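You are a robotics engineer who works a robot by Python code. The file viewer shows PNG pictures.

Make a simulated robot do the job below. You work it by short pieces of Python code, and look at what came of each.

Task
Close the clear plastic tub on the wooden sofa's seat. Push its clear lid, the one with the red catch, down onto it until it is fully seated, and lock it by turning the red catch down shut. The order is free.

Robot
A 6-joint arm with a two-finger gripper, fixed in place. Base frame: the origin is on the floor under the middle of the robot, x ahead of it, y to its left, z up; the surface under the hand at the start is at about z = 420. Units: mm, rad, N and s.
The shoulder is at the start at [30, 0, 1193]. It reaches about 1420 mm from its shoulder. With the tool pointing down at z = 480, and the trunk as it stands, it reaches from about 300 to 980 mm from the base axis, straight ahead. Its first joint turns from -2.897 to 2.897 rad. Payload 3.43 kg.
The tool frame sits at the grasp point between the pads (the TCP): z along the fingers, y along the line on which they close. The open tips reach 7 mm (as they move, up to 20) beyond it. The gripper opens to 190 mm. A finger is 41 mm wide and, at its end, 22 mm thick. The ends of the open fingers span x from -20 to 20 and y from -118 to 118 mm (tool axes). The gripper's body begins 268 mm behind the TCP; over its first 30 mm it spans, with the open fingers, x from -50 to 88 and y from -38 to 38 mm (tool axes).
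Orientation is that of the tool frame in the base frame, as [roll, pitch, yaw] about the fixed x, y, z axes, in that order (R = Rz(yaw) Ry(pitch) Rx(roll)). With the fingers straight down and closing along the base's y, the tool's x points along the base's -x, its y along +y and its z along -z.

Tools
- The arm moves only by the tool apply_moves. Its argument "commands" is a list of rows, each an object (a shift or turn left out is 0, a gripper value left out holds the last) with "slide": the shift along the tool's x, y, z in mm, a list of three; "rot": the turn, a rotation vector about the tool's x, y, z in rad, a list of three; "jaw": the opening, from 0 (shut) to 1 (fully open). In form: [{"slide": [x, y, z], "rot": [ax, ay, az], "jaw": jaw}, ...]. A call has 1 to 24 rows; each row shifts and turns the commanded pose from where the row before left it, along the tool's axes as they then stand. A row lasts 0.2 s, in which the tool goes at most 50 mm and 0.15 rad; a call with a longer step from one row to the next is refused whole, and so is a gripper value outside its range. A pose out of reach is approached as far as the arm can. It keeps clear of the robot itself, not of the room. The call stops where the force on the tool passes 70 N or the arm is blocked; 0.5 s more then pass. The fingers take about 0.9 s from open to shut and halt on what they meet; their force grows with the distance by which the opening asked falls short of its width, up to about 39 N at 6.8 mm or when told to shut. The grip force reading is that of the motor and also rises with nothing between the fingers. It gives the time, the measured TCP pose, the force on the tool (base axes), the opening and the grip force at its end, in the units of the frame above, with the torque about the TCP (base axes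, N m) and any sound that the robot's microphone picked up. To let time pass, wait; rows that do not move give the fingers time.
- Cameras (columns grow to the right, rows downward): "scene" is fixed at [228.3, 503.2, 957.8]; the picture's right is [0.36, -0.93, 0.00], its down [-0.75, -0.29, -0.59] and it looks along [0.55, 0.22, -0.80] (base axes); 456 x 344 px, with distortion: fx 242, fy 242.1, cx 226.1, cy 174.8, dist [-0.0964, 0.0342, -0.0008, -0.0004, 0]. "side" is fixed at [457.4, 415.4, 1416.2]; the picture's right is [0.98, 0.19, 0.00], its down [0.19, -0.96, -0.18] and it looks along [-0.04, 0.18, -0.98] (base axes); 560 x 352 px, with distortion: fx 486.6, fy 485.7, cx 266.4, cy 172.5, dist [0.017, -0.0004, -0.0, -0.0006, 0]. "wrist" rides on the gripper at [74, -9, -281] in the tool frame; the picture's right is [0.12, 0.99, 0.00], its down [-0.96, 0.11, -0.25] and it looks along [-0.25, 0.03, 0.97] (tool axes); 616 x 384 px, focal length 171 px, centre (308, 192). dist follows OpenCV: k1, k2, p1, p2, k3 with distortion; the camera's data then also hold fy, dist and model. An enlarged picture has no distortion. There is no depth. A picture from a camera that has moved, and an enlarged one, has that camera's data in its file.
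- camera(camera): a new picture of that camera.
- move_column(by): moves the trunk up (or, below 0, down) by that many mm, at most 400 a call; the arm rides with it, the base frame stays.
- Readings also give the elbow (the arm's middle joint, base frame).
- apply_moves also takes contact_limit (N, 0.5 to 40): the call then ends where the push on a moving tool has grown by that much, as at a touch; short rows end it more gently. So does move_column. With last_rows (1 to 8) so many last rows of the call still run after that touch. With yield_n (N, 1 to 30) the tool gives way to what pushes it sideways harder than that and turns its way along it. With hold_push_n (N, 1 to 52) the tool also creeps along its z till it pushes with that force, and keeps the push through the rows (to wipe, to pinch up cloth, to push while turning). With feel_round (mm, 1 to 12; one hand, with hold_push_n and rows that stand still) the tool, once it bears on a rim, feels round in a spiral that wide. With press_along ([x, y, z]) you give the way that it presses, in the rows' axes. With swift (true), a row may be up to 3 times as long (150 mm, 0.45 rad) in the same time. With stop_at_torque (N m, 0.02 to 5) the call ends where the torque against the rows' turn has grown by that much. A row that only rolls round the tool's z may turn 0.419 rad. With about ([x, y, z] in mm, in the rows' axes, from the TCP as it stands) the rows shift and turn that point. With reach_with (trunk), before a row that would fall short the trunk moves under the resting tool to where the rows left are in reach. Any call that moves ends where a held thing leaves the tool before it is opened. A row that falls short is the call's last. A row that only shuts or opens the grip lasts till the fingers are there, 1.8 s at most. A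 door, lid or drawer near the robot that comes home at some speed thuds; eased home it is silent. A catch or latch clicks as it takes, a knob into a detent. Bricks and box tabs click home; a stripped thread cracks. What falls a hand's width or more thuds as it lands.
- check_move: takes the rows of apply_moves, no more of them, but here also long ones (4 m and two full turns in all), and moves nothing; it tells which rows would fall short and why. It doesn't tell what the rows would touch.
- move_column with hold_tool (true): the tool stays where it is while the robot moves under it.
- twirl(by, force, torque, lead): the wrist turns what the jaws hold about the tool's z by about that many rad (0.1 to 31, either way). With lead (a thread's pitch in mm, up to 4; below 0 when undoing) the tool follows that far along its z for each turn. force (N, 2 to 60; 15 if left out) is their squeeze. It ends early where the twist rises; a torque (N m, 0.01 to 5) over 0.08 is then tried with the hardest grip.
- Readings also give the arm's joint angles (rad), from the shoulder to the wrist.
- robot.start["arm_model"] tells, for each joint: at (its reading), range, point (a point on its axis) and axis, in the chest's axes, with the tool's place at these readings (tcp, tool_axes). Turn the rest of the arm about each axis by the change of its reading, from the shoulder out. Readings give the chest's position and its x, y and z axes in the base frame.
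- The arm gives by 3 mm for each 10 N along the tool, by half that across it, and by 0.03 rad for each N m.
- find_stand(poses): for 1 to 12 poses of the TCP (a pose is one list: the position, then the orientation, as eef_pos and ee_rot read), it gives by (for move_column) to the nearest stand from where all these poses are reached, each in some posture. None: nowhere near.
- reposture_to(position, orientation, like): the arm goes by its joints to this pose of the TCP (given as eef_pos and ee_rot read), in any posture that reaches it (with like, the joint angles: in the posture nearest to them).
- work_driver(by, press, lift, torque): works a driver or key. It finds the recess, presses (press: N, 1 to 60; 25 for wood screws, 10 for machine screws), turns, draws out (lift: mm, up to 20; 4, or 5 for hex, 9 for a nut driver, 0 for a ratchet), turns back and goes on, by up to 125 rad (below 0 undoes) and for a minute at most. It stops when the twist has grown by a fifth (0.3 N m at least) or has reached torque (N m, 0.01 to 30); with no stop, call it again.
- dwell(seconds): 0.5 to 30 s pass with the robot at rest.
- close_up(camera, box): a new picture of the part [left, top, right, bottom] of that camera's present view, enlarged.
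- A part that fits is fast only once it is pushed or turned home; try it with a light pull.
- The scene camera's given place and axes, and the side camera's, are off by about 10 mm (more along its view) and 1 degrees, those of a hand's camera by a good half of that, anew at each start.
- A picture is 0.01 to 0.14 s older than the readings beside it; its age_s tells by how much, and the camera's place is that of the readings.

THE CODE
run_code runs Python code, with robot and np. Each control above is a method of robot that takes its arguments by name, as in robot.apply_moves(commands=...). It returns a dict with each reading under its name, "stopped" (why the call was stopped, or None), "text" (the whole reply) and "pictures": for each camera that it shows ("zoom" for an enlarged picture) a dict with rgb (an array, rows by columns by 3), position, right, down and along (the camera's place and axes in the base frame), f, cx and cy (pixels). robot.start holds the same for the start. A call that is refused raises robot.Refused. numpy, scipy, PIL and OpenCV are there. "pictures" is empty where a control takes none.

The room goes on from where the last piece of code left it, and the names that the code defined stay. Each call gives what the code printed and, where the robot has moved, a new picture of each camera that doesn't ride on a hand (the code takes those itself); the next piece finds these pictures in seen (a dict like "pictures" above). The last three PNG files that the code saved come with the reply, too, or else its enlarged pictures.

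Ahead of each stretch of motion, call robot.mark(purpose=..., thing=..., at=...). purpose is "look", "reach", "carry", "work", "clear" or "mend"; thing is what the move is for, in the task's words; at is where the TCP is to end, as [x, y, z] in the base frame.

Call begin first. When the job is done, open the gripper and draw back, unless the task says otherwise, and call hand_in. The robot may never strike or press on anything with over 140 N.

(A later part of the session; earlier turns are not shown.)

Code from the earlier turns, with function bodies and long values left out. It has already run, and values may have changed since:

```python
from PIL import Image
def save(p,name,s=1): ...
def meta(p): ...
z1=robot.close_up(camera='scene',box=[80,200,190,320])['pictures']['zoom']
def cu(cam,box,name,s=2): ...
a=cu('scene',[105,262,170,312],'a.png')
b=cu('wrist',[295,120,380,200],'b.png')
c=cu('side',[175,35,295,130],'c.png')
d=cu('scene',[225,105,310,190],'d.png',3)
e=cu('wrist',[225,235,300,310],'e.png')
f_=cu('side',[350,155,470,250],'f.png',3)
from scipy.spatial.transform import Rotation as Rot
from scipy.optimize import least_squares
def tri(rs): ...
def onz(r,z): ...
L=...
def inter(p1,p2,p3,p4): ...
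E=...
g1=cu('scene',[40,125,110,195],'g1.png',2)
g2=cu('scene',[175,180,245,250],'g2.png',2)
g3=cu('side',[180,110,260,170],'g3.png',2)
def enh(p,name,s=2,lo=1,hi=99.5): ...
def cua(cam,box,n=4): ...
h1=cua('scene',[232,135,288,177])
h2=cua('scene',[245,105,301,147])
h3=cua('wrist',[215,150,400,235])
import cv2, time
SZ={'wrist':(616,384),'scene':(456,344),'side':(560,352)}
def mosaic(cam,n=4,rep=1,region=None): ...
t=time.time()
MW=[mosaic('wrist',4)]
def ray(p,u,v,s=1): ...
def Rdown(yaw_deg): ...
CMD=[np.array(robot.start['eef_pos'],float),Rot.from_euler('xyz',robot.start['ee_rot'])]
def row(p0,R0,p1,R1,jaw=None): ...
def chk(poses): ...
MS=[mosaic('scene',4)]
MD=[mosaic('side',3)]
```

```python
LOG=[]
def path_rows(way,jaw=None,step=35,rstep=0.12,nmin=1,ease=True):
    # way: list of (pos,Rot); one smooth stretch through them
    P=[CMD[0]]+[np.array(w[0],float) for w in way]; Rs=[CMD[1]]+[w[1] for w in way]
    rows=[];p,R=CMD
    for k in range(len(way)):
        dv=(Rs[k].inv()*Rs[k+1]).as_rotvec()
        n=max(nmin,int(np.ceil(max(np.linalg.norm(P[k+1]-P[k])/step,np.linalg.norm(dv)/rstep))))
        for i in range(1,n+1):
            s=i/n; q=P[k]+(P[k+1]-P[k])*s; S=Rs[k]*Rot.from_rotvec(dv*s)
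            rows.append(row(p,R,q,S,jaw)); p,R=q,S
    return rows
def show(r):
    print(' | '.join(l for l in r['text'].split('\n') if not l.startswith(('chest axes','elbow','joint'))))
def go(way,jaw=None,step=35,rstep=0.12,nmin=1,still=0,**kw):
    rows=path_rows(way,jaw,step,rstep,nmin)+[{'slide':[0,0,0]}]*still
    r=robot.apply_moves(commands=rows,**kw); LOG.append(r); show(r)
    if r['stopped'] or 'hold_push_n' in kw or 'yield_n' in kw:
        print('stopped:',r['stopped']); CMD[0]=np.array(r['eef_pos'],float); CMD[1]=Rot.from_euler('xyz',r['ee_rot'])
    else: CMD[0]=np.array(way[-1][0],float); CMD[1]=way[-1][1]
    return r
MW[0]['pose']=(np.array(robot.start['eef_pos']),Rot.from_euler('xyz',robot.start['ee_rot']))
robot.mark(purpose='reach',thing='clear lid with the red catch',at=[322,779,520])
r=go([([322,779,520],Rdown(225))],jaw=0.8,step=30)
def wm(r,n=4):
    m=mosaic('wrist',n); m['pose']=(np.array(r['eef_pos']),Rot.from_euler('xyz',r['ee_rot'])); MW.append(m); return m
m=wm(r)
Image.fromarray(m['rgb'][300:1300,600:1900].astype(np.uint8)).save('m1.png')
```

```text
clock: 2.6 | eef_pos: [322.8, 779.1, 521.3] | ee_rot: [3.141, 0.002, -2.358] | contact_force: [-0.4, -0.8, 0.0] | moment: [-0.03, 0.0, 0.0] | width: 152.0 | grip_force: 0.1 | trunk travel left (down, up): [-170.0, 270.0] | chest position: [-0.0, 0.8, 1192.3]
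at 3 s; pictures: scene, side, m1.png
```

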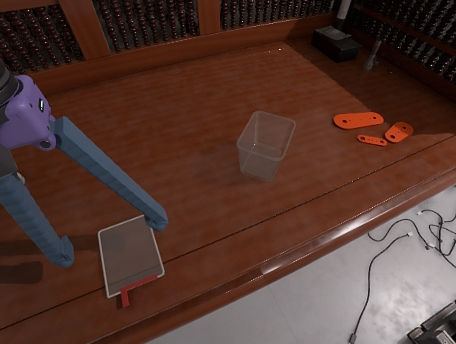

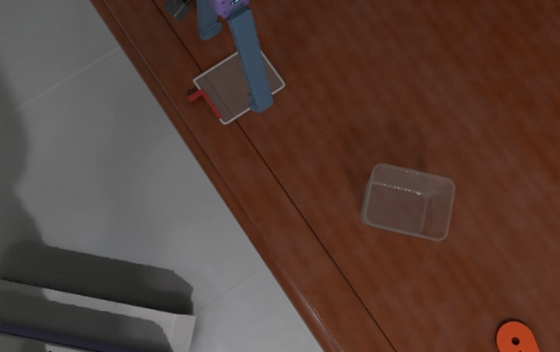

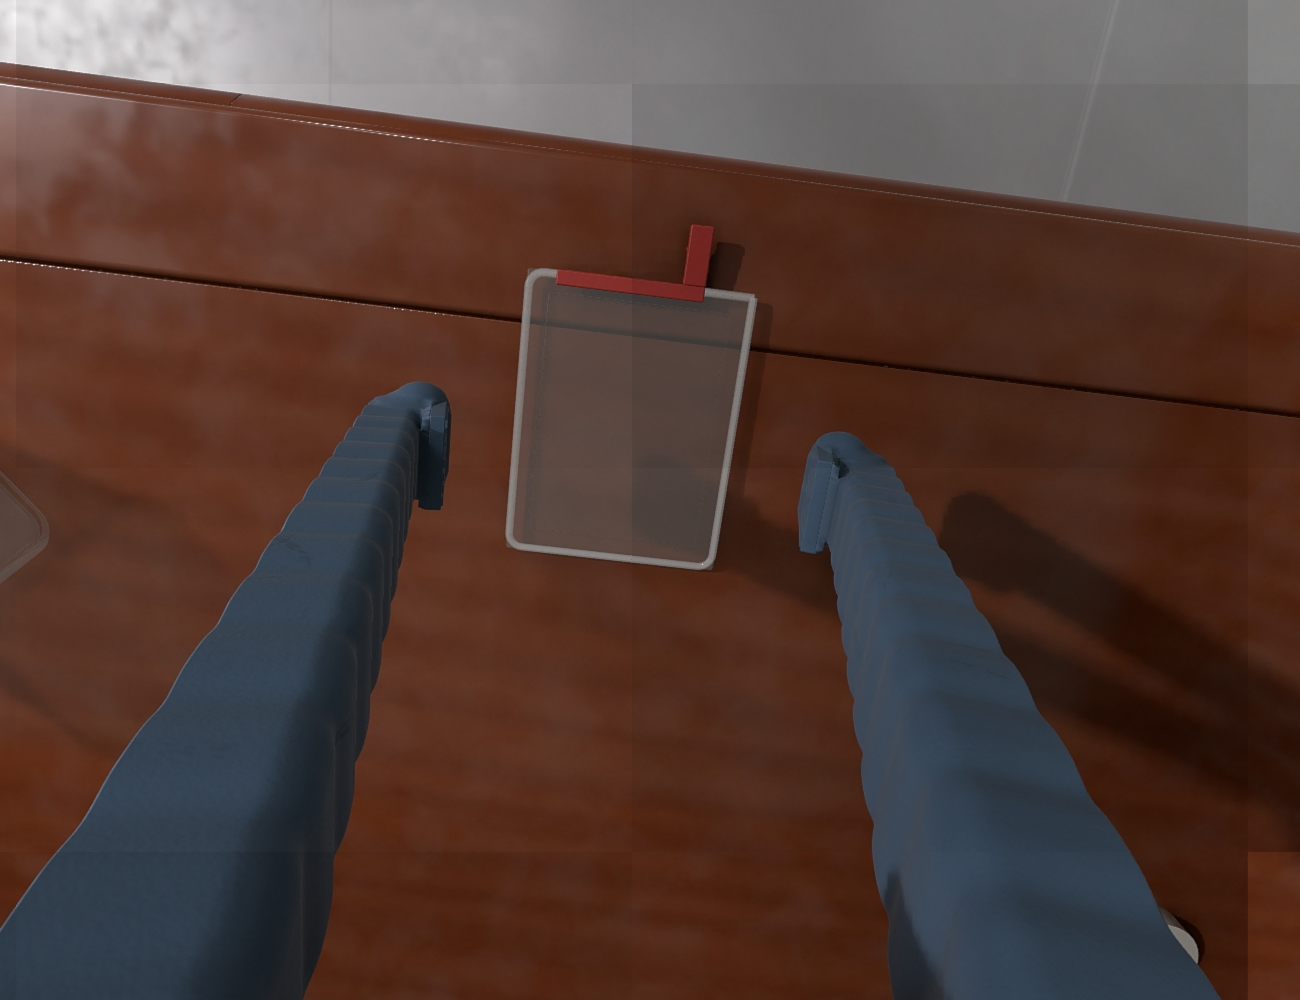

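```python
MS.append(mosaic('scene',4,2)); MD.append(mosaic('side',3,2))
def Rc(p):
    M=np.array([p['right'],p['down'],p['along']],float).T; U,_,V=np.linalg.svd(M); return U@V
CAL={'wrist':np.zeros(6),'scene':np.zeros(6),'side':np.zeros(6)}
def campose(p,cal=None):
    cal=(cal or CAL)[p['cam']]; R=Rc(p)
    return np.array(p['position'],float)+R@cal[:3], R@Rot.from_rotvec(cal[3:]).as_matrix()
def proj(p,X,cal=None):
    o,R=campose(p,cal); Y=(np.asarray(X,float)-o)@R
    return np.stack([p['cx']+p['f']*Y[...,0]/Y[...,2]-0.5,p['cy']+p['f']*Y[...,1]/Y[...,2]-0.5],-1)
def cray(p,u,v,s=1,cal=None):
    o,R=campose(p,cal); dd=R@np.array([((u+.5)/s-p['cx'])/p['f'],((v+.5)/s-p['cy'])/p['f'],1]); return o,dd/np.linalg.norm(dd)
def rect(p,z,x0=0,x1=1100,y0=250,y1=1300,res=1.):
    xs,ys=np.meshgrid(np.arange(x0,x1,res),np.arange(y1,y0,-res)); uv=proj(p,np.stack([xs,ys,np.full_like(xs,z)],-1)).astype(np.float32)
    return cv2.remap(np.asarray(p['rgb'],np.float32),uv[...,0],uv[...,1],cv2.INTER_LINEAR)
views=[MW[0],MW[1],MS[1],MD[1]]
RR=[rect(v,420) for v in views]
Image.fromarray(np.clip(np.vstack([np.hstack(RR[:2]),np.hstack(RR[2:])])*1.6,0,255).astype(np.uint8)).resize((1650,1575)).save('r.png')
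```

```text
at 3 s; pictures: r.png
```

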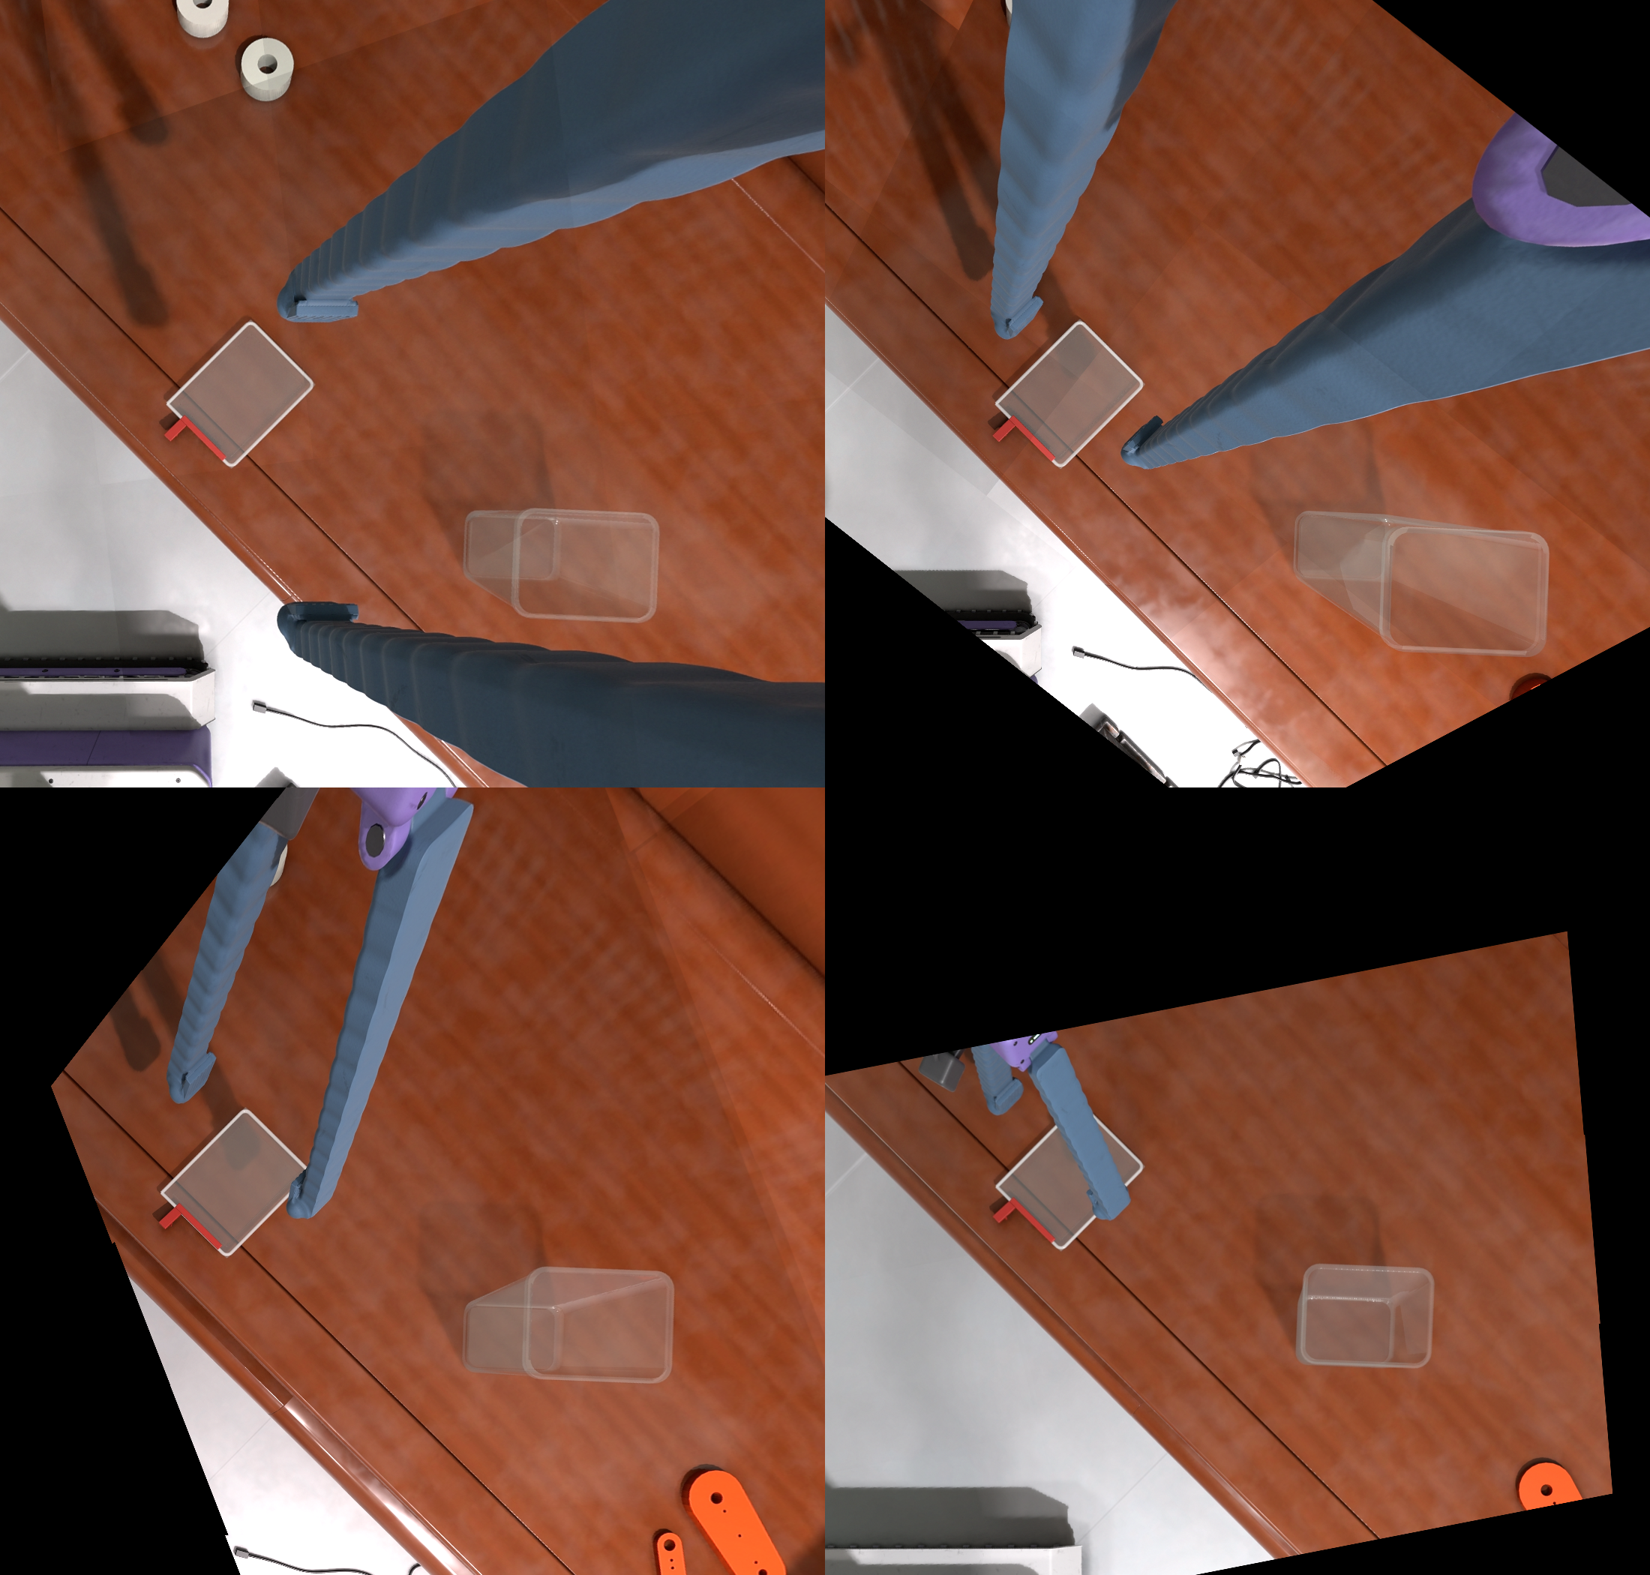

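```python
def prep(im):
    mask=((im[...,0]>1.35*im[...,1])&(im[...,0]>30)&(im[...,0]<150)&(im[...,1]>im[...,2]*1.08)).astype(np.uint8)
    mask=cv2.erode(mask,np.ones((5,5),np.uint8))
    g=np.log(im.sum(-1)+10).astype(np.float32)
    mf=mask.astype(np.float32)
    hp=cv2.GaussianBlur(g*mf,(0,0),1.5)/np.maximum(cv2.GaussianBlur(mf,(0,0),1.5),1e-3)-cv2.GaussianBlur(g*mf,(0,0),8)/np.maximum(cv2.GaussianBlur(mf,(0,0),8),1e-3)
    return np.clip(hp,-.08,.08)*mf,mask
def match(v1,v2,z,S=14,h=28,thr=0.8,st=35):
    (A,ma),(B,mb)=prep(rect(v1,z)),prep(rect(v2,z)); out=[]
    for y in range(h+S,A.shape[0]-h-S-1,st):
        for x in range(h+S,A.shape[1]-h-S-1,st):
            if ma[y-h:y+h+1,x-h:x+h+1].mean()<0.97 or mb[y-h:y+h+1,x-h:x+h+1].mean()<0.97: continue
            C=cv2.matchTemplate(B[y-h-S:y+h+S+1,x-h-S:x+h+S+1],A[y-h:y+h+1,x-h:x+h+1],cv2.TM_CCOEFF_NORMED)
            j,i=np.unravel_index(C.argmax(),C.shape)
            if C[j,i]<thr or min(i,j)<1 or max(i,j)>2*S-1: continue
            g=np.array([C[j,i+1]-C[j,i-1],C[j+1,i]-C[j-1,i]])/2
            Hh=np.array([[C[j,i+1]+C[j,i-1]-2*C[j,i],(C[j+1,i+1]+C[j-1,i-1]-C[j+1,i-1]-C[j-1,i+1])/4],[0,C[j+1,i]+C[j-1,i]-2*C[j,i]]]);Hh[1,0]=Hh[0,1]
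            dd=-np.linalg.solve(Hh,g)
            if np.abs(dd).max()>1.5: continue
            out.append((proj(v1,[x,1300-y,z]),proj(v2,[x+i-S+dd[0],1300-(y+j-S+dd[1]),z])))
    return np.array(out)
def back(p,uv,z,cal=None):
    o,R=campose(p,cal); uv=np.asarray(uv,float)
    D=np.stack([(uv[...,0]+.5-p['cx'])/p['f'],(uv[...,1]+.5-p['cy'])/p['f'],np.ones(uv.shape[:-1])],-1)@R.T
    return o+D*((z-o[2])/D[...,2])[...,None]
PM=[]
for i in range(4):
    for j in range(i+1,4):
        mm=match(views[i],views[j],420); print(i,j,len(mm))
        if len(mm): PM.append((views[i],views[j],mm))
for p,n in((a,'scene'),(z1,'scene'),(d,'scene'),(g1,'scene'),(g2,'scene'),(b,'wrist'),(e,'wrist'),(h3,'wrist'),(c,'side'),(f_,'side'),(g3,'side')): p['cam']=n
PTS=dict(L)
for i in range(4): PTS['tub%d'%i]=[(p,*inter(*ed[i],*ed[(i+1)%4]),s) for p,s,ed in E.values()]
PTS['padA']=[(g1,338,420,2),(h3,1007,385,2)]; PTS['padB']=[(g1,541,226,2),(h3,974,532,2)]
def unpack(x): return {'wrist':x[0:6],'scene':x[6:12],'side':x[12:18]},x[18]
SIG=np.array([3,3,5,.006,.006,.006]+[6,6,10,.012,.012,.012]*2)
def res(x):
    cal,z=unpack(x); R=[x[:18]/SIG,[(z-420)/6]]
    for v1,v2,mm in PM: R.append(((back(v1,mm[:,0],z,cal)-back(v2,mm[:,1],z,cal))[:,:2]/1.0).ravel())
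    for k,v in PTS.items():
        rs=[cray(*o,cal=cal) for o in v]; X,_=tri(rs)
        for o,dd in rs: R.append(np.cross(X-o,dd)/(1.5 if k.startswith('tub') else .6))
    return np.concatenate(R)
s=least_squares(res,np.r_[np.zeros(18),420],loss='soft_l1',x_scale=np.r_[SIG,5])
cal,ZS=unpack(s.x); sd=np.sqrt(np.diag(np.linalg.inv(s.jac.T@s.jac)))
np.set_printoptions(precision=3,suppress=True)
print(cal,ZS,sd,np.median(np.abs(s.fun)))
CAL.update(cal)
for k,v in PTS.items(): print(k,*tri([cray(*o) for o in v]))
```

```text
0 1 94
0 2 186
0 3 76
1 2 116
1 3 102
2 3 36
{'wrist': array([ 3.171,  0.228, -1.235, -0.008,  0.003, -0.001]), 'scene': array([-6.259, -3.977, 12.178,  0.008, -0.   ,  0.007]), 'side': array([-3.887, -1.385,  7.237,  0.001, -0.001,  0.003])} 420.22567493675444 [0.349 0.938 3.395 0.    0.001 0.005 0.561 2.19  2.891 0.001 0.003 0.004
 2.206 1.952 3.579 0.002 0.002 0.005 3.542] 0.17262567059381223
A [225.24  767.117 427.882] [0.283 0.345 0.314]
B [311.361 682.143 421.735] [0.586 0.586]
C [422.32  792.367 426.36 ] [0.484 0.437 0.374]
D [336.64  876.396 430.731] [0.404 0.373 0.426]
T1 [223.808 724.806 435.984] [0.141 0.289 0.383]
T2 [231.644 716.932 435.793] [0.273 0.294 0.351]
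tub0 [611.759 638.673 530.33 ] [0.369 0.83  0.582]
tub1 [765.395 632.642 531.698] [0.142 0.224 0.33 ]
tub2 [760.705 514.237 531.924] [0.158 0.912 0.875]
tub3 [606.952 521.162 529.813] [0.547 0.961 0.462]
padA [333.303 770.727 722.521] [0.428 0.428]
padB [369.569 770.372 722.429] [0.013 0.013]
at 3 s; pictures: none, as the robot has not moved
```

```python
def cz(cam,box,name=None,s=2,n=3,hi=99.5):
    p=cua(cam,box,n); p['cam']=cam
    if name: enh(p,name,s,hi=hi)
    return p
k1=cz('wrist',[235,150,385,230],'k1.png',3)
k2=cz('scene',[35,225,95,275],'k2.png',2)
k3=cz('side',[180,65,275,130],'k3.png',2)
```

```text
at 3 s; pictures: k1.png, k2.png, k3.png
```

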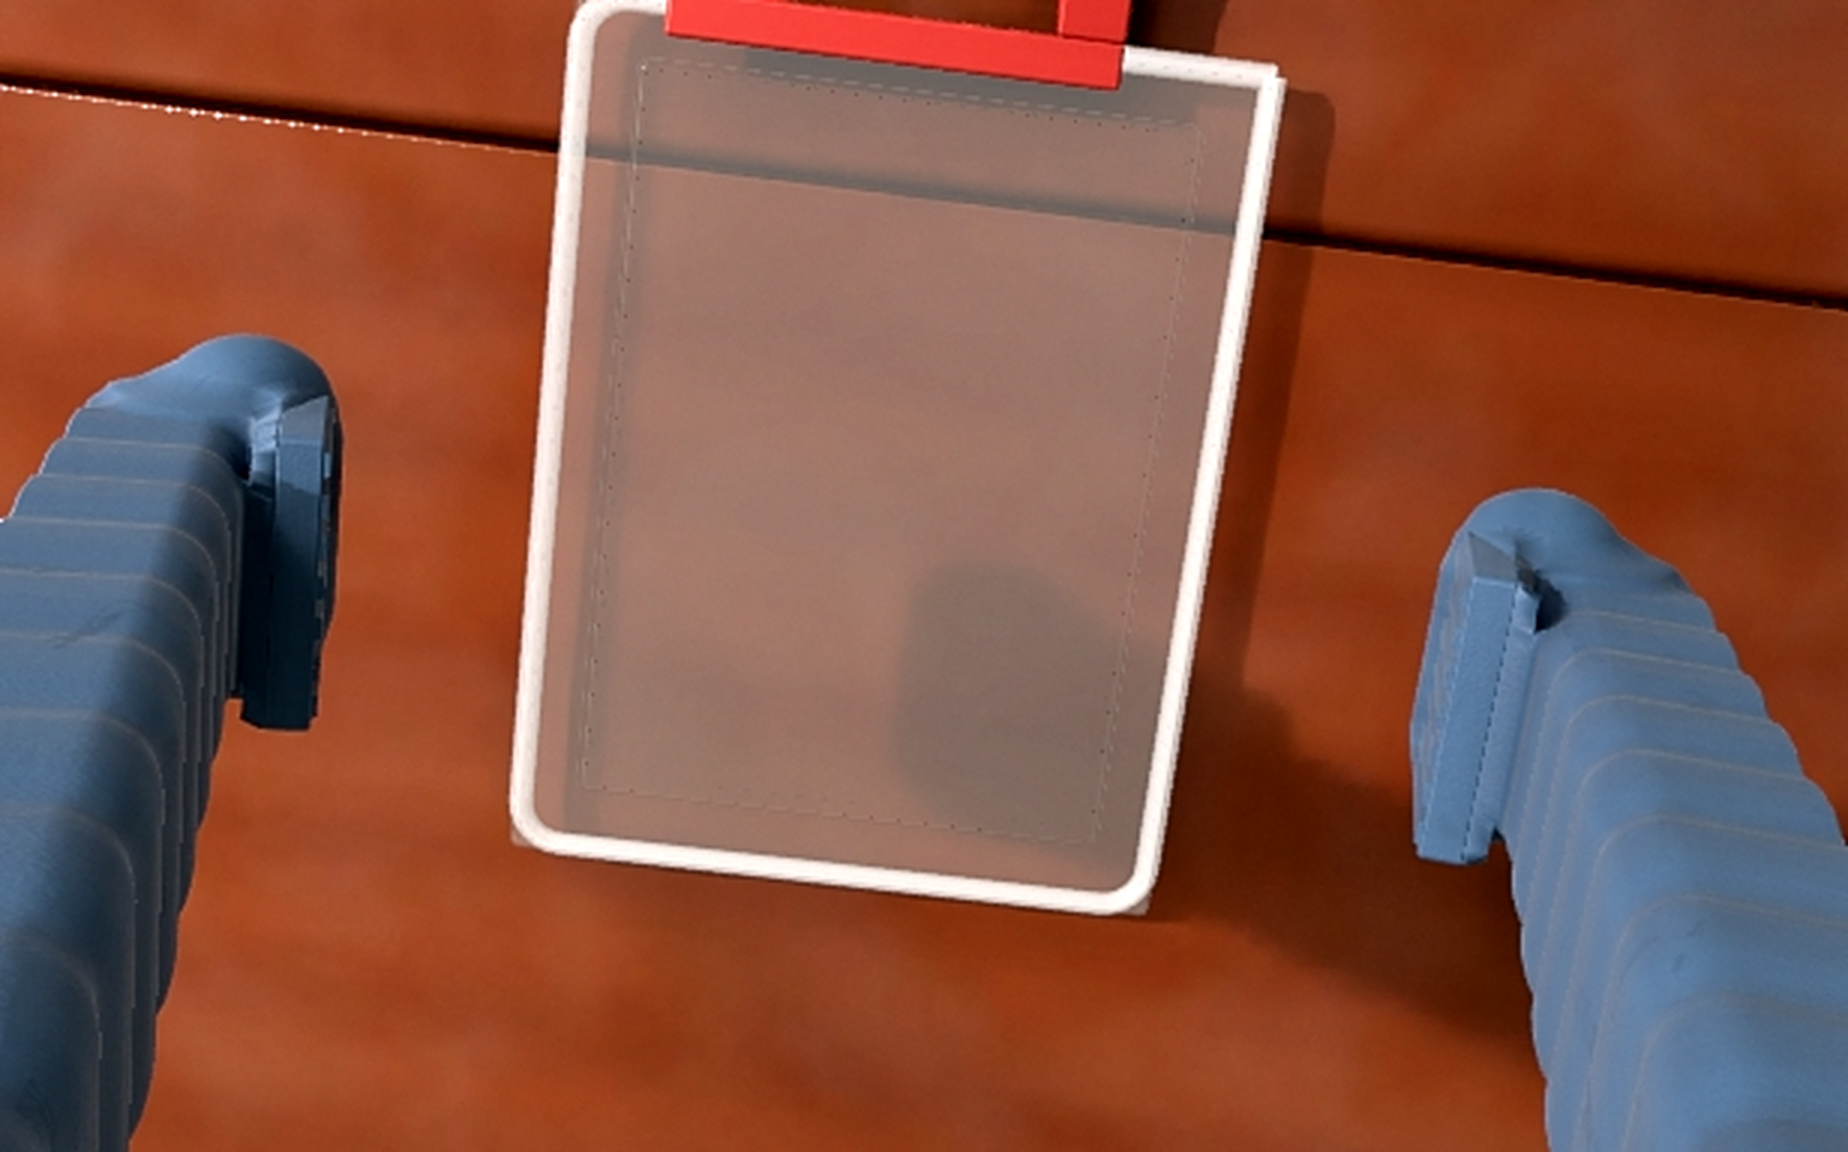

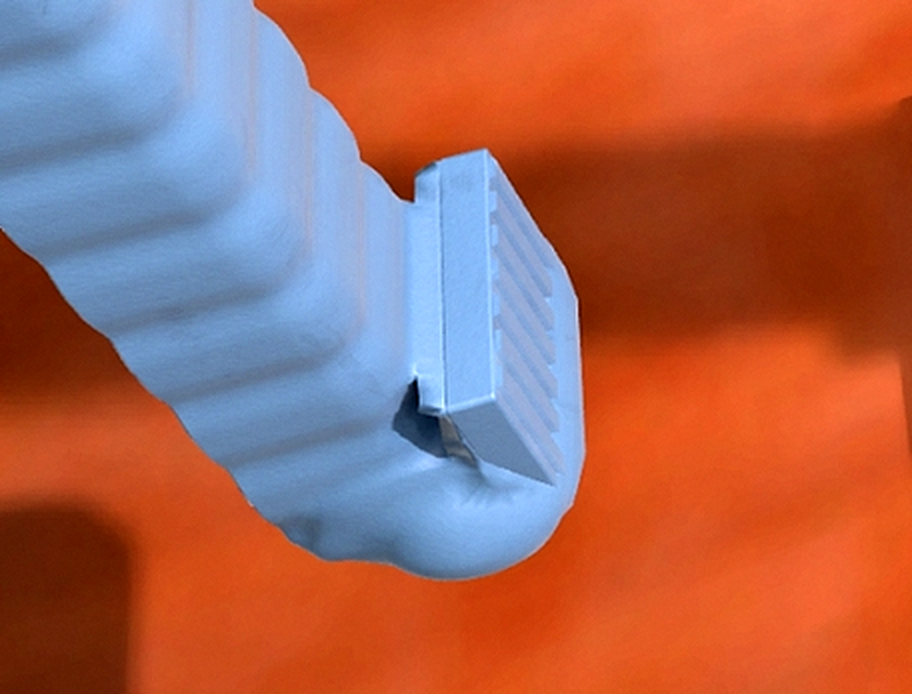

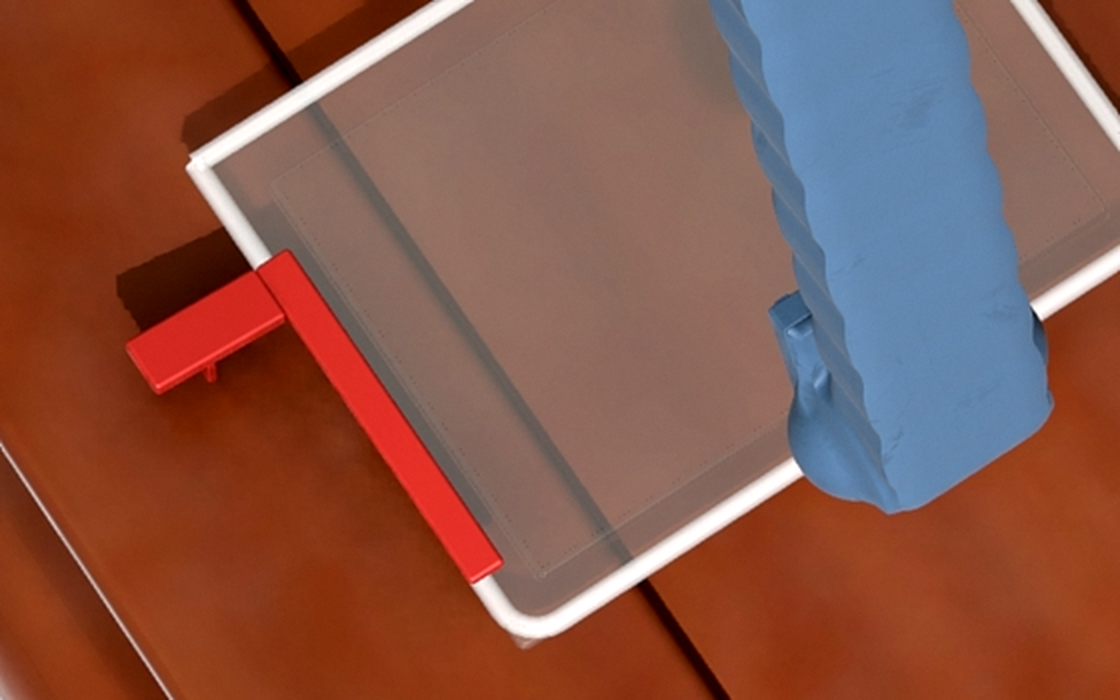

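```python
FP=[ # (pose index, sx, sy, picture,u,v,s)
(1,1,1,k1,1474,577,3),(1,-1,1,k1,1423,858,3),(1,1,-1,k1,322,443,3),(1,-1,-1,k1,308,729,3),(1,1,1,k2,495,399,2),(1,-1,1,k2,486,150,2),
(0,1,1,h3,1008,384,2),(0,-1,1,h3,975,533,2),(0,-1,-1,h3,220,447,2),(0,1,1,g1,338,420,2),(0,-1,1,g1,541,226,2)]
PTS.pop('padA');PTS.pop('padB')
for k in 'ABCD': PTS.pop(k)
PTS['padlow']=[(k1,1470,531,3),(k2,556,485,2)]
PTS['bar1']=[(k1,1117,89,3),(k3,288,250,2),(a,233,375,2),(b,578,195,2)]
PTS['bar2']=[(k1,667,34,3),(k3,503,562,2),(a,719,161,2),(b,384,350,2)]
PTS['T1']=L['T1'][:2]+[(k3,126,347,2),(MW[1],1313,527,1)]
PTS['T2']=L['T2'][:2]+[(k3,157,389,2),(MW[1],1292,524.5,1)]
PTS['plugB']=[(k1,643,67,3),(k3,542,576,2),(a,748,131,2),(b,384,371,2)]
res0=res
def res2(x):
    R=[res0(x[:19])]; cal,z=unpack(x); w=x[19]
    for i,sx,sy,p,u,v,s_ in FP:
        pos,Rr=MW[i]['pose']; X=pos+Rr.apply([sx*w,sy*x[20+2*i],x[21+2*i]]); o,dd=cray(p,u,v,s_,cal); R.append(np.cross(X-o,dd)/.3)
    return np.concatenate(R)
s=least_squares(res2,np.r_[s.x[:19],18,88,-33,70,-28],loss='soft_l1',x_scale=np.r_[SIG,5,np.ones(5)])
cal,ZS=unpack(s.x); sd=np.sqrt(np.diag(np.linalg.inv(s.jac.T@s.jac)))
print(cal,ZS,s.x[19:],sd,np.median(np.abs(s.fun)),s.fun[-33:])
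CAL.update(cal)
for k,v in PTS.items(): print(k,*tri([cray(*o) for o in v]))
X=tri([cray(*o) for o in PTS['padlow']])[0]; print('padlow tool',MW[1]['pose'][1].inv().apply(X-MW[1]['pose'][0]))
from scipy.ndimage import map_coordinates as mc
def bead_pts(p,c0,Rl,hl,hw):
    # centre of the white bead along each edge; returns (edge, pixel)
    g=np.asarray(p['rgb'],float)[...,2]; rr=np.asarray(p['rgb'],float)[...,0]; out=[]
    for k,(n,t,hn,ht) in enumerate([((1,0),(0,1),hl,hw),((-1,0),(0,1),hl,hw),((0,1),(1,0),hw,hl),((0,-1),(1,0),hw,hl)]):
        n=np.r_[n,0];t=np.r_[t,0]
        for q in np.linspace(-ht+10,ht-10,25):
            ss=np.linspace(-6,6,97); X=c0+Rl.apply(n*(hn+ss[:,None])+t*q); uv=proj(p,X)
            if uv.min()<1 or uv[:,0].max()>g.shape[1]-2 or uv[:,1].max()>g.shape[0]-2: continue
            v=mc(g,[uv[:,1],uv[:,0]],order=1); vr=mc(rr,[uv[:,1],uv[:,0]],order=1)
            if (v>vr*1.1).any(): continue
            bg=max(v[:6].mean(),v[-6:].mean())
            if v.max()<1.35*bg or v.max()<60: continue
            i=np.where(v>(v.max()+bg)/2)[0]; wd=ss[i[-1]]-ss[i[0]]
            if 2<wd<6: out.append((k,(uv[i[0]]+uv[i[-1]])/2,wd))
    return out
def fit_lid(pics,c0,Rl,hl,hw,free=True):
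    for it in range(2):
        obs=[(k,*cray(p,*uv),wd) for p in pics for k,uv,wd in bead_pts(p,c0,Rl,hl,hw)]
        def rs(x):
            R2=Rl*Rot.from_rotvec(x[3:6]); a_,b_=(x[6],x[7]) if free else (hl,hw); out=[]; M=R2.as_matrix()
            for k,o,dd,wd in obs:
                P=x[:3]+M@[(a_,0,0),(-a_,0,0),(0,b_,0),(0,-b_,0)][k]; t=M[:,1] if k<2 else M[:,0]; n=np.cross(t,dd); out.append((P-o)@n/np.linalg.norm(n))
            return np.array(out)
        s_=least_squares(rs,np.r_[c0,0,0,0,[hl,hw] if free else []],loss='soft_l1',f_scale=.3)
        c0=s_.x[:3];Rl=Rl*Rot.from_rotvec(s_.x[3:6])
        if free: hl,hw=s_.x[6:]
    print('lid',c0,Rl.as_euler('xyz',degrees=True),hl,hw,'n',np.bincount([o[0] for o in obs]),'res',np.std(s_.fun),'bead',np.median([o[3] for o in obs]))
    return c0,Rl,hl,hw
k4=cz('wrist',[265,120,355,225])
LID=fit_lid([b,z1,c,k1,k3,k4],np.array([324,779.5,430]),Rot.from_euler('z',225,degrees=True),76,58)
```

```text
{'wrist': array([ 2.373,  0.86 , -1.549, -0.008,  0.003,  0.005]), 'scene': array([-5.438, -3.597, 11.538,  0.008,  0.002,  0.012]), 'side': array([-4.404,  2.63 ,  5.626,  0.004, -0.   ,  0.008])} 418.9171370269437 [ 18.49   89.273 -31.11   71.519 -27.712] [0.17  0.904 3.426 0.    0.    0.001 0.415 2.124 2.858 0.001 0.001 0.001
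 1.56  1.593 3.569 0.001 0.002 0.001 3.553 0.128 0.386 3.584 0.235 3.571] 0.1748643463817719 [ 0.815  0.415  0.101  2.76  -0.118  0.046 -0.41   0.956 -0.159 -0.418
  0.875 -0.113 -0.387 -0.093 -0.094 -0.009 -0.786 -0.649 -0.136 -0.007
 -0.033 -1.445  0.877 -0.197  2.027  4.617 -0.747  2.806  0.295  1.547
  1.209  0.027  0.748]
T1 [224.237 725.039 435.045] [0.173 0.265 0.379 0.2  ]
T2 [232.007 717.317 434.996] [0.134 0.327 0.135 0.324]
tub0 [613.014 636.282 529.189] [0.409 0.83  0.502]
tub1 [766.984 629.32  530.559] [0.205 0.256 0.438]
tub2 [761.535 510.61  530.71 ] [0.167 0.945 0.974]
tub3 [607.487 518.443 528.574] [0.621 0.976 0.425]
padlow [254.238 821.717 520.484] [0.357 0.357]
bar1 [250.44  751.304 431.043] [0.251 0.107 0.087 0.238]
bar2 [305.025 696.366 431.011] [0.191 0.072 0.277 0.079]
plugB [312.137 697.412 422.672] [0.303 0.335 0.272 0.091]
padlow tool [18.489 78.581  0.826]
lid [324.991 779.001 427.651] [   0.044    0.131 -135.301] 77.62862849414225 59.60255246477848 n [ 28 129 136 118] res 0.10001047536029394 bead 3.75
at 3 s; pictures: 158_zoom.png, 159_zoom.png, 160_zoom.png
```

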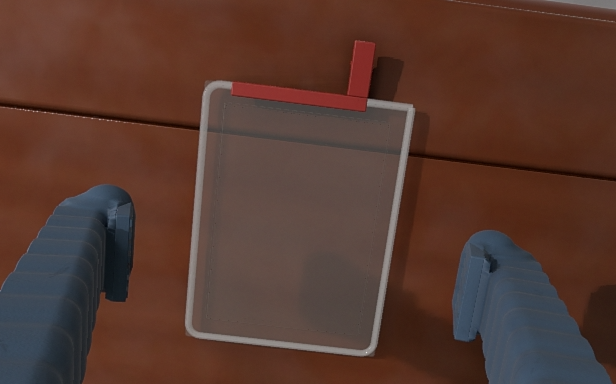

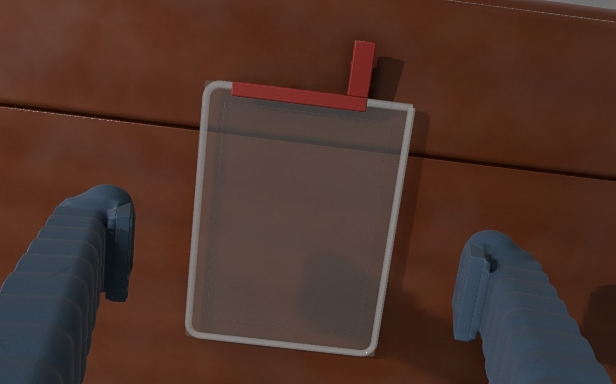

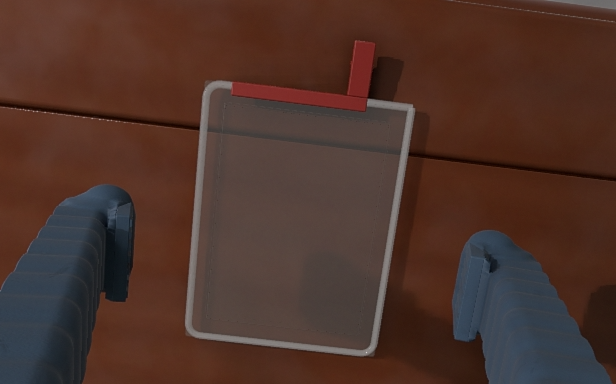

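```python
robot.mark(purpose='reach',thing='clear lid with the red catch',at=[324,778,434])
RG=Rdown(224.75)
r=go([([323.6,778.2,446],RG)],jaw=0.70,step=20)
r=go([([323.6,778.2,427],RG)],step=1.2,contact_limit=2.5)
n1=cz('wrist',[235,105,385,235],'n1.png',2)
n2=cz('scene',[70,200,190,320],'n2.png',3)
```

```text
clock: 3.9 | eef_pos: [322.5, 777.0, 446.0] | ee_rot: [-3.14, 0.0, -2.358] | contact_force: [0.1, 0.6, -0.6] | moment: [0.04, -0.02, 0.03] | width: 132.5 | grip_force: 0.1 | trunk travel left (down, up): [-170.0, 270.0] | chest position: [-0.1, 0.6, 1192.3]
clock: 7.0 | eef_pos: [323.6, 777.6, 434.6] | ee_rot: [3.141, 0.002, -2.358] | contact_force: [-0.5, -0.4, 0.5] | moment: [-0.01, 0.0, 0.02] | width: 132.5 | grip_force: 0.3 | trunk travel left (down, up): [-170.0, 270.0] | chest position: [-0.1, 0.7, 1192.3] | stopped in row 13: the force on the tool changed by as much as was asked; the commanded pose now lies on the row's line, as far along as the tool got
stopped: stopped in row 13: the force on the tool changed by as much as was asked; the commanded pose now lies on the row's line, as far along as the tool got
at 7 s; pictures: scene, side, n1.png, n2.png
```

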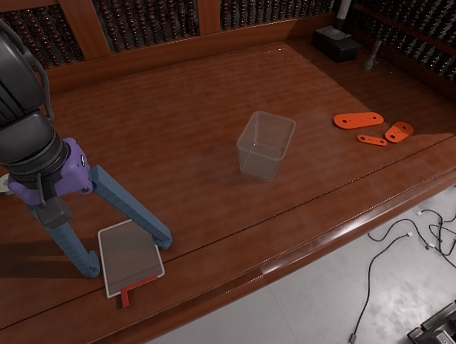

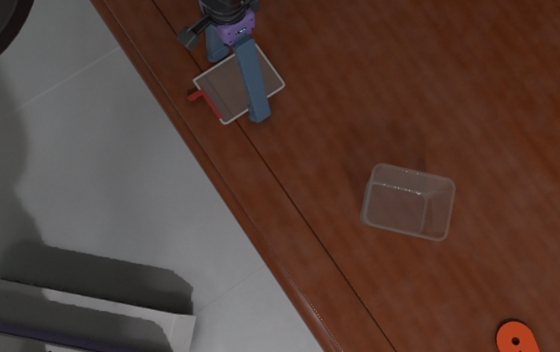

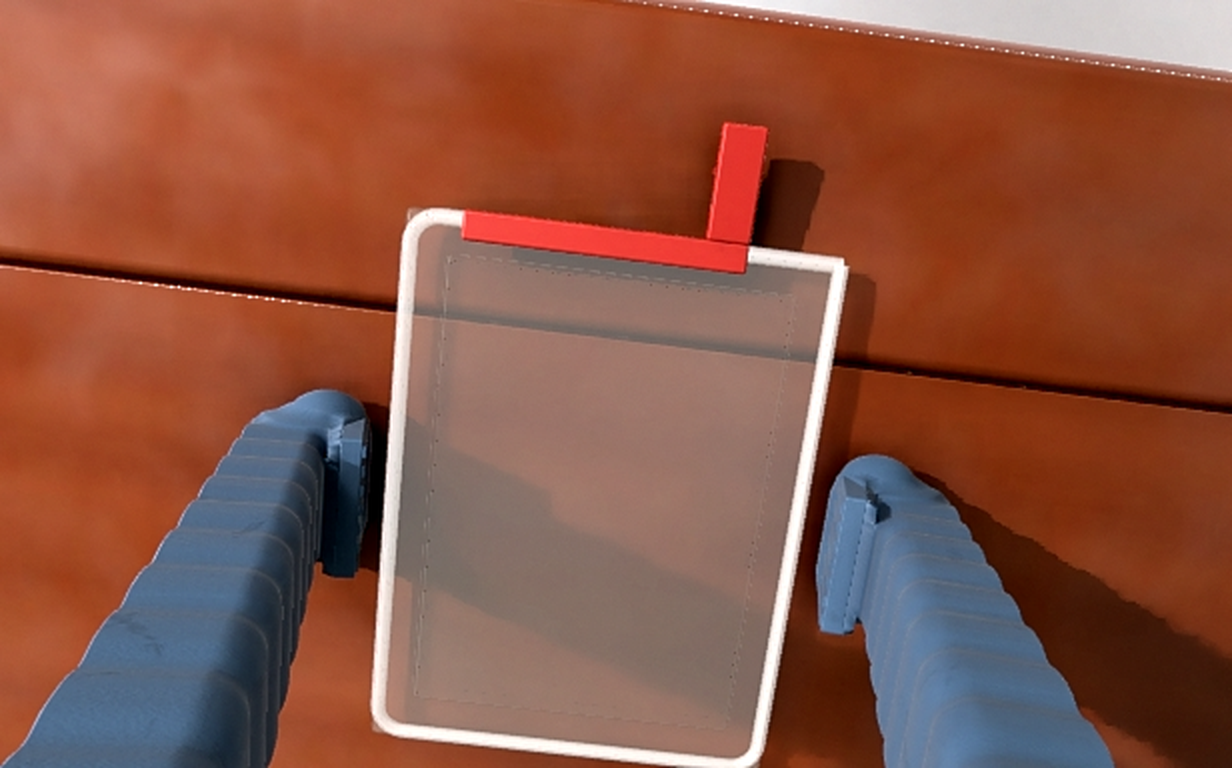

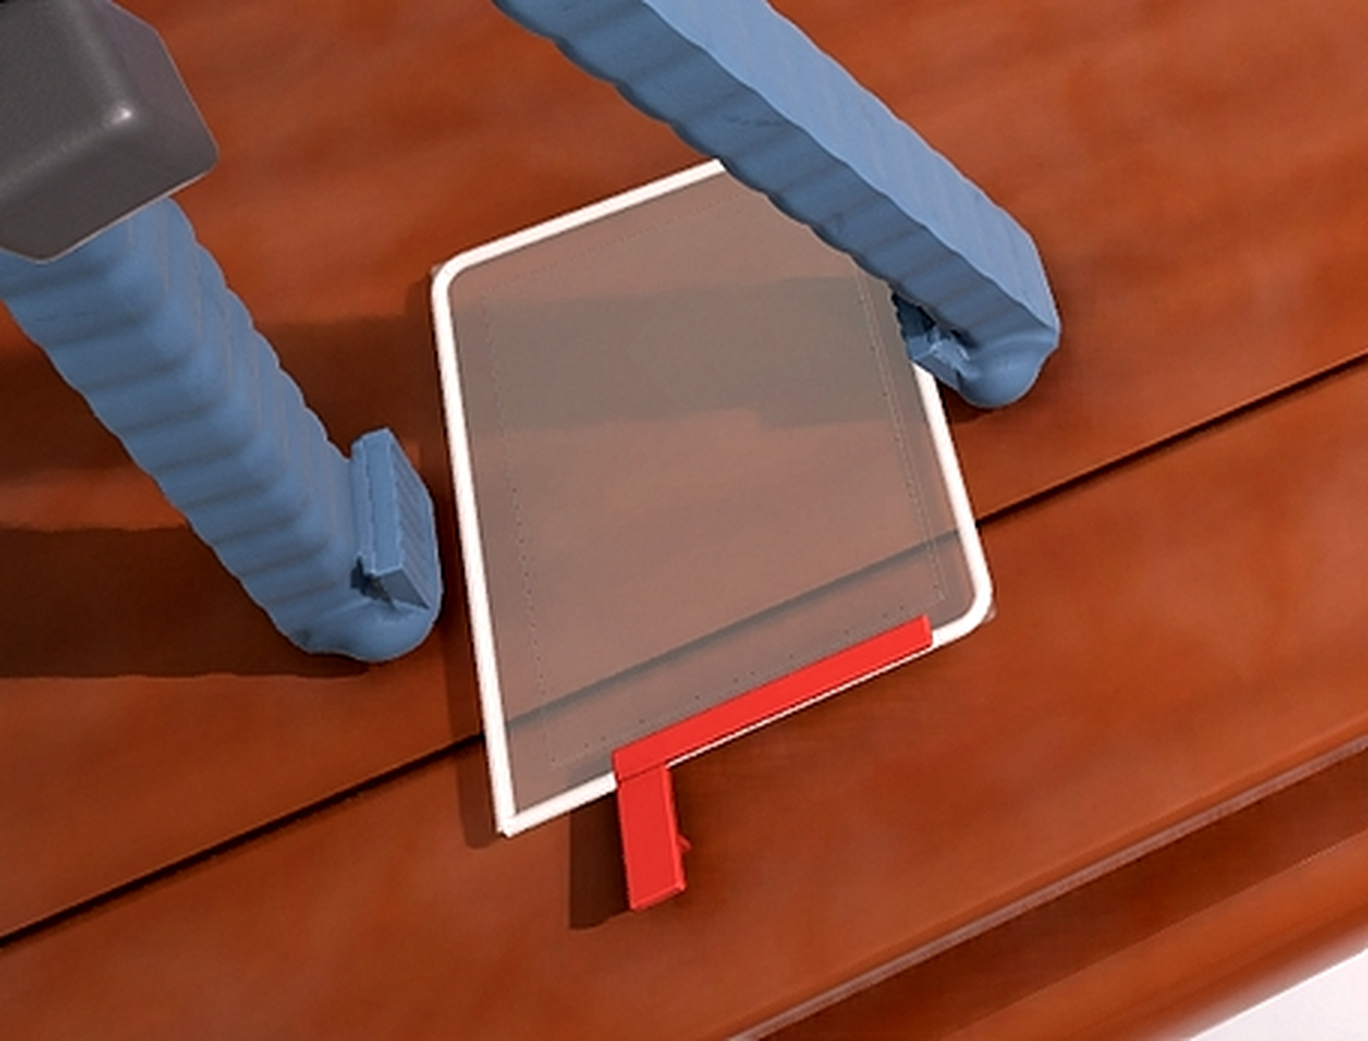

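```python
m=wm(r); MS.append(mosaic('scene',4))
robot.mark(purpose='reach',thing='clear lid with the red catch',at=[323.6,778,435.4])
CMD[0]=np.array([323.6,778.2,434.6]); CMD[1]=RG
rows=[{'slide':[0,0,-0.3],'jaw':126/190},{'slide':[0,0,-0.3],'jaw':120/190},{'slide':[0,0,-0.2],'jaw':114/190},{'slide':[0,0,0]},{'slide':[0,0,0]},{'slide':[0,0,0]}]
r=robot.apply_moves(commands=rows); show(r); CMD[0][2]+=0.8
n1=cz('wrist',[235,105,385,245],'n1.png',2)
n2=cz('scene',[70,200,190,320],'n2.png',3)
n3=cz('side',[175,35,295,130])
L2=fit_lid([n1,n2,n3],*LID,free=False)
```

```text
clock: 9.4 | eef_pos: [324.1, 779.4, 442.6] | ee_rot: [-3.139, 0.003, -2.365] | contact_force: [-0.5, -2.0, 20.7] | mean force: [-0.66, -2.44, 20.14] | moment: [-0.04, 0.05, 0.01] | width: 113.3 | grip_force: 5.8 | trunk travel left (down, up): [-170.0, 270.0] | chest position: [1.0, -1.0, 1191.2]
lid [323.986 779.829 427.647] [   0.065   -0.247 -135.347] 77.62862849414225 59.60255246477848 n [18 64 39 40] res 0.38596195235272407 bead 3.75
at 9 s; pictures: scene, side, n1.png, n2.png
```

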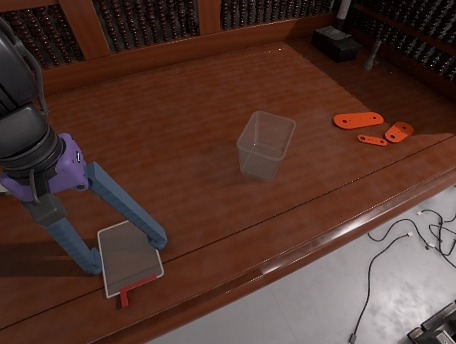

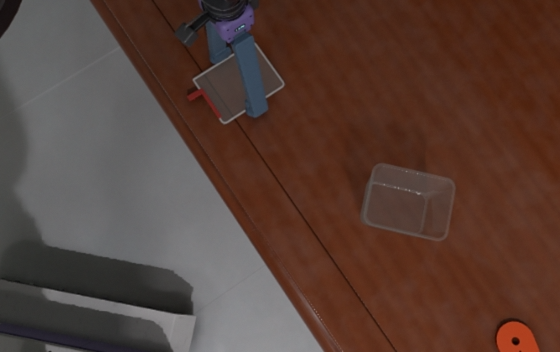

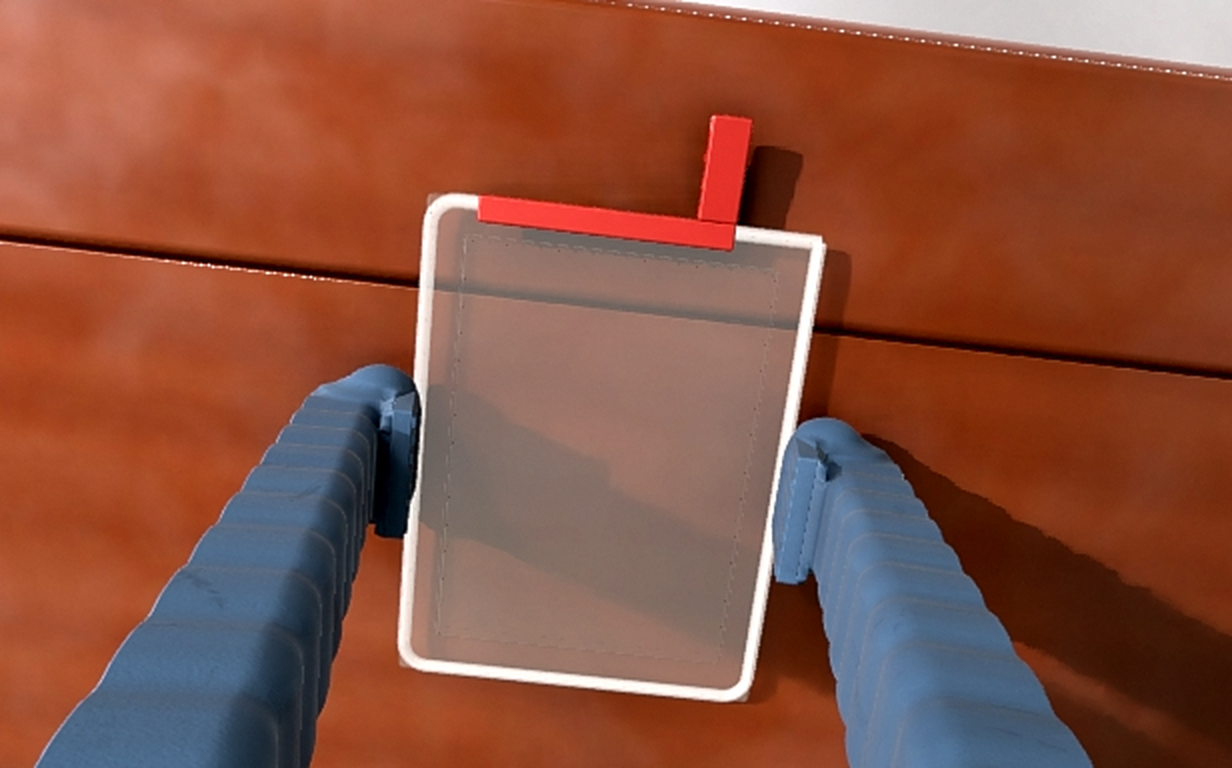

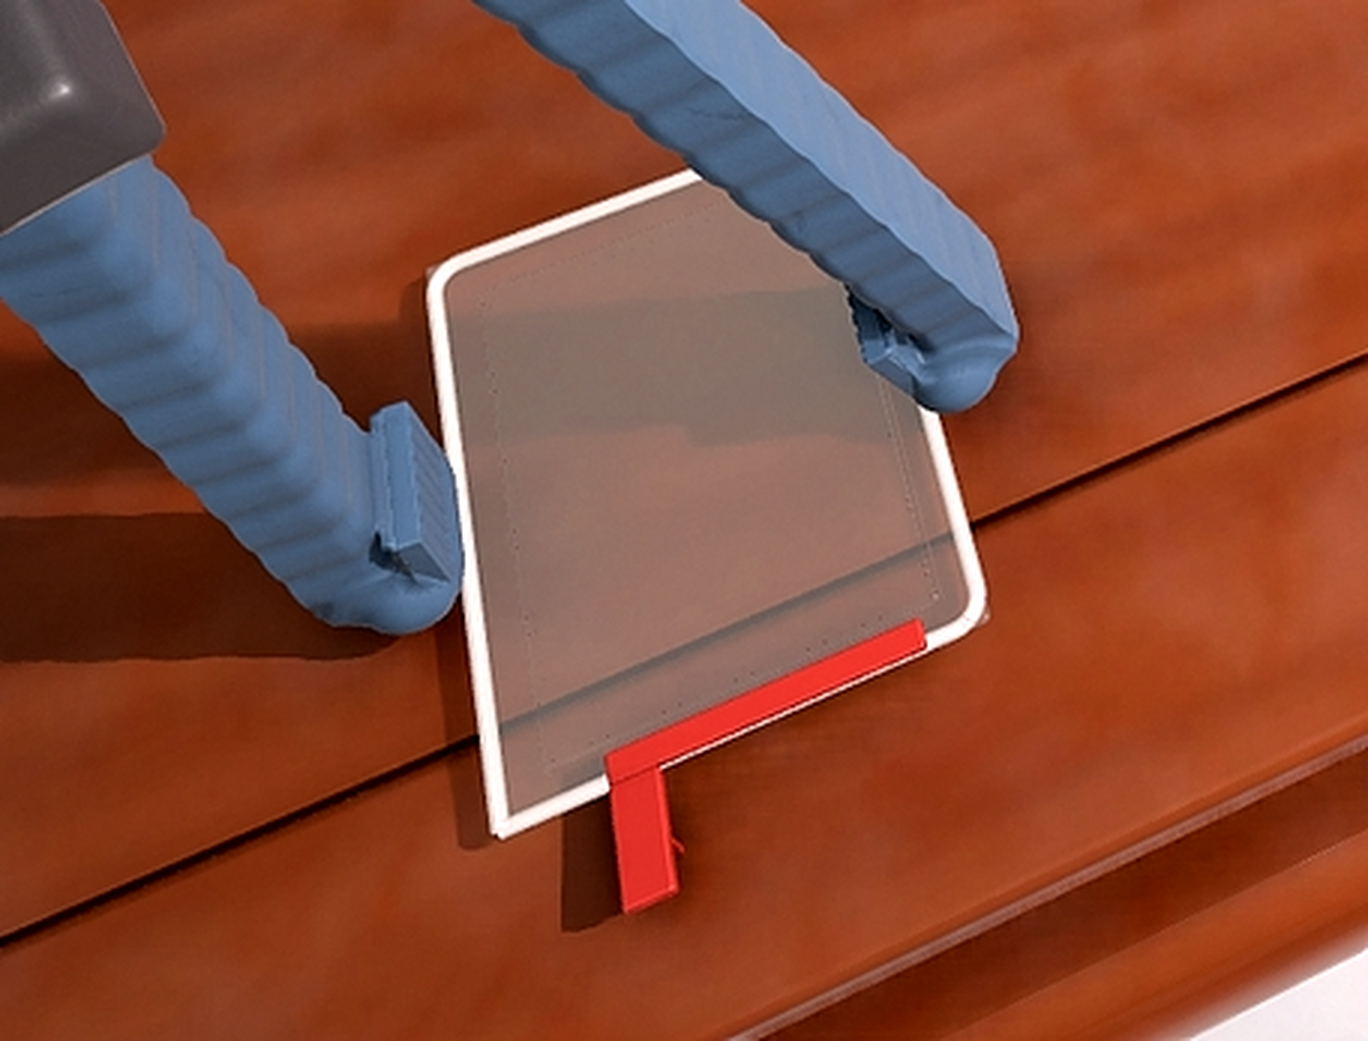

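```python
rr=r
o1=cz('scene',[68,238,118,282],'o1.png',3)
o2=cz('wrist',[250,165,370,225],'o2.png',3)
o3=cz('side',[225,85,290,130],'o3.png',2)
```

```text
at 9 s; pictures: o1.png, o2.png, o3.png
```

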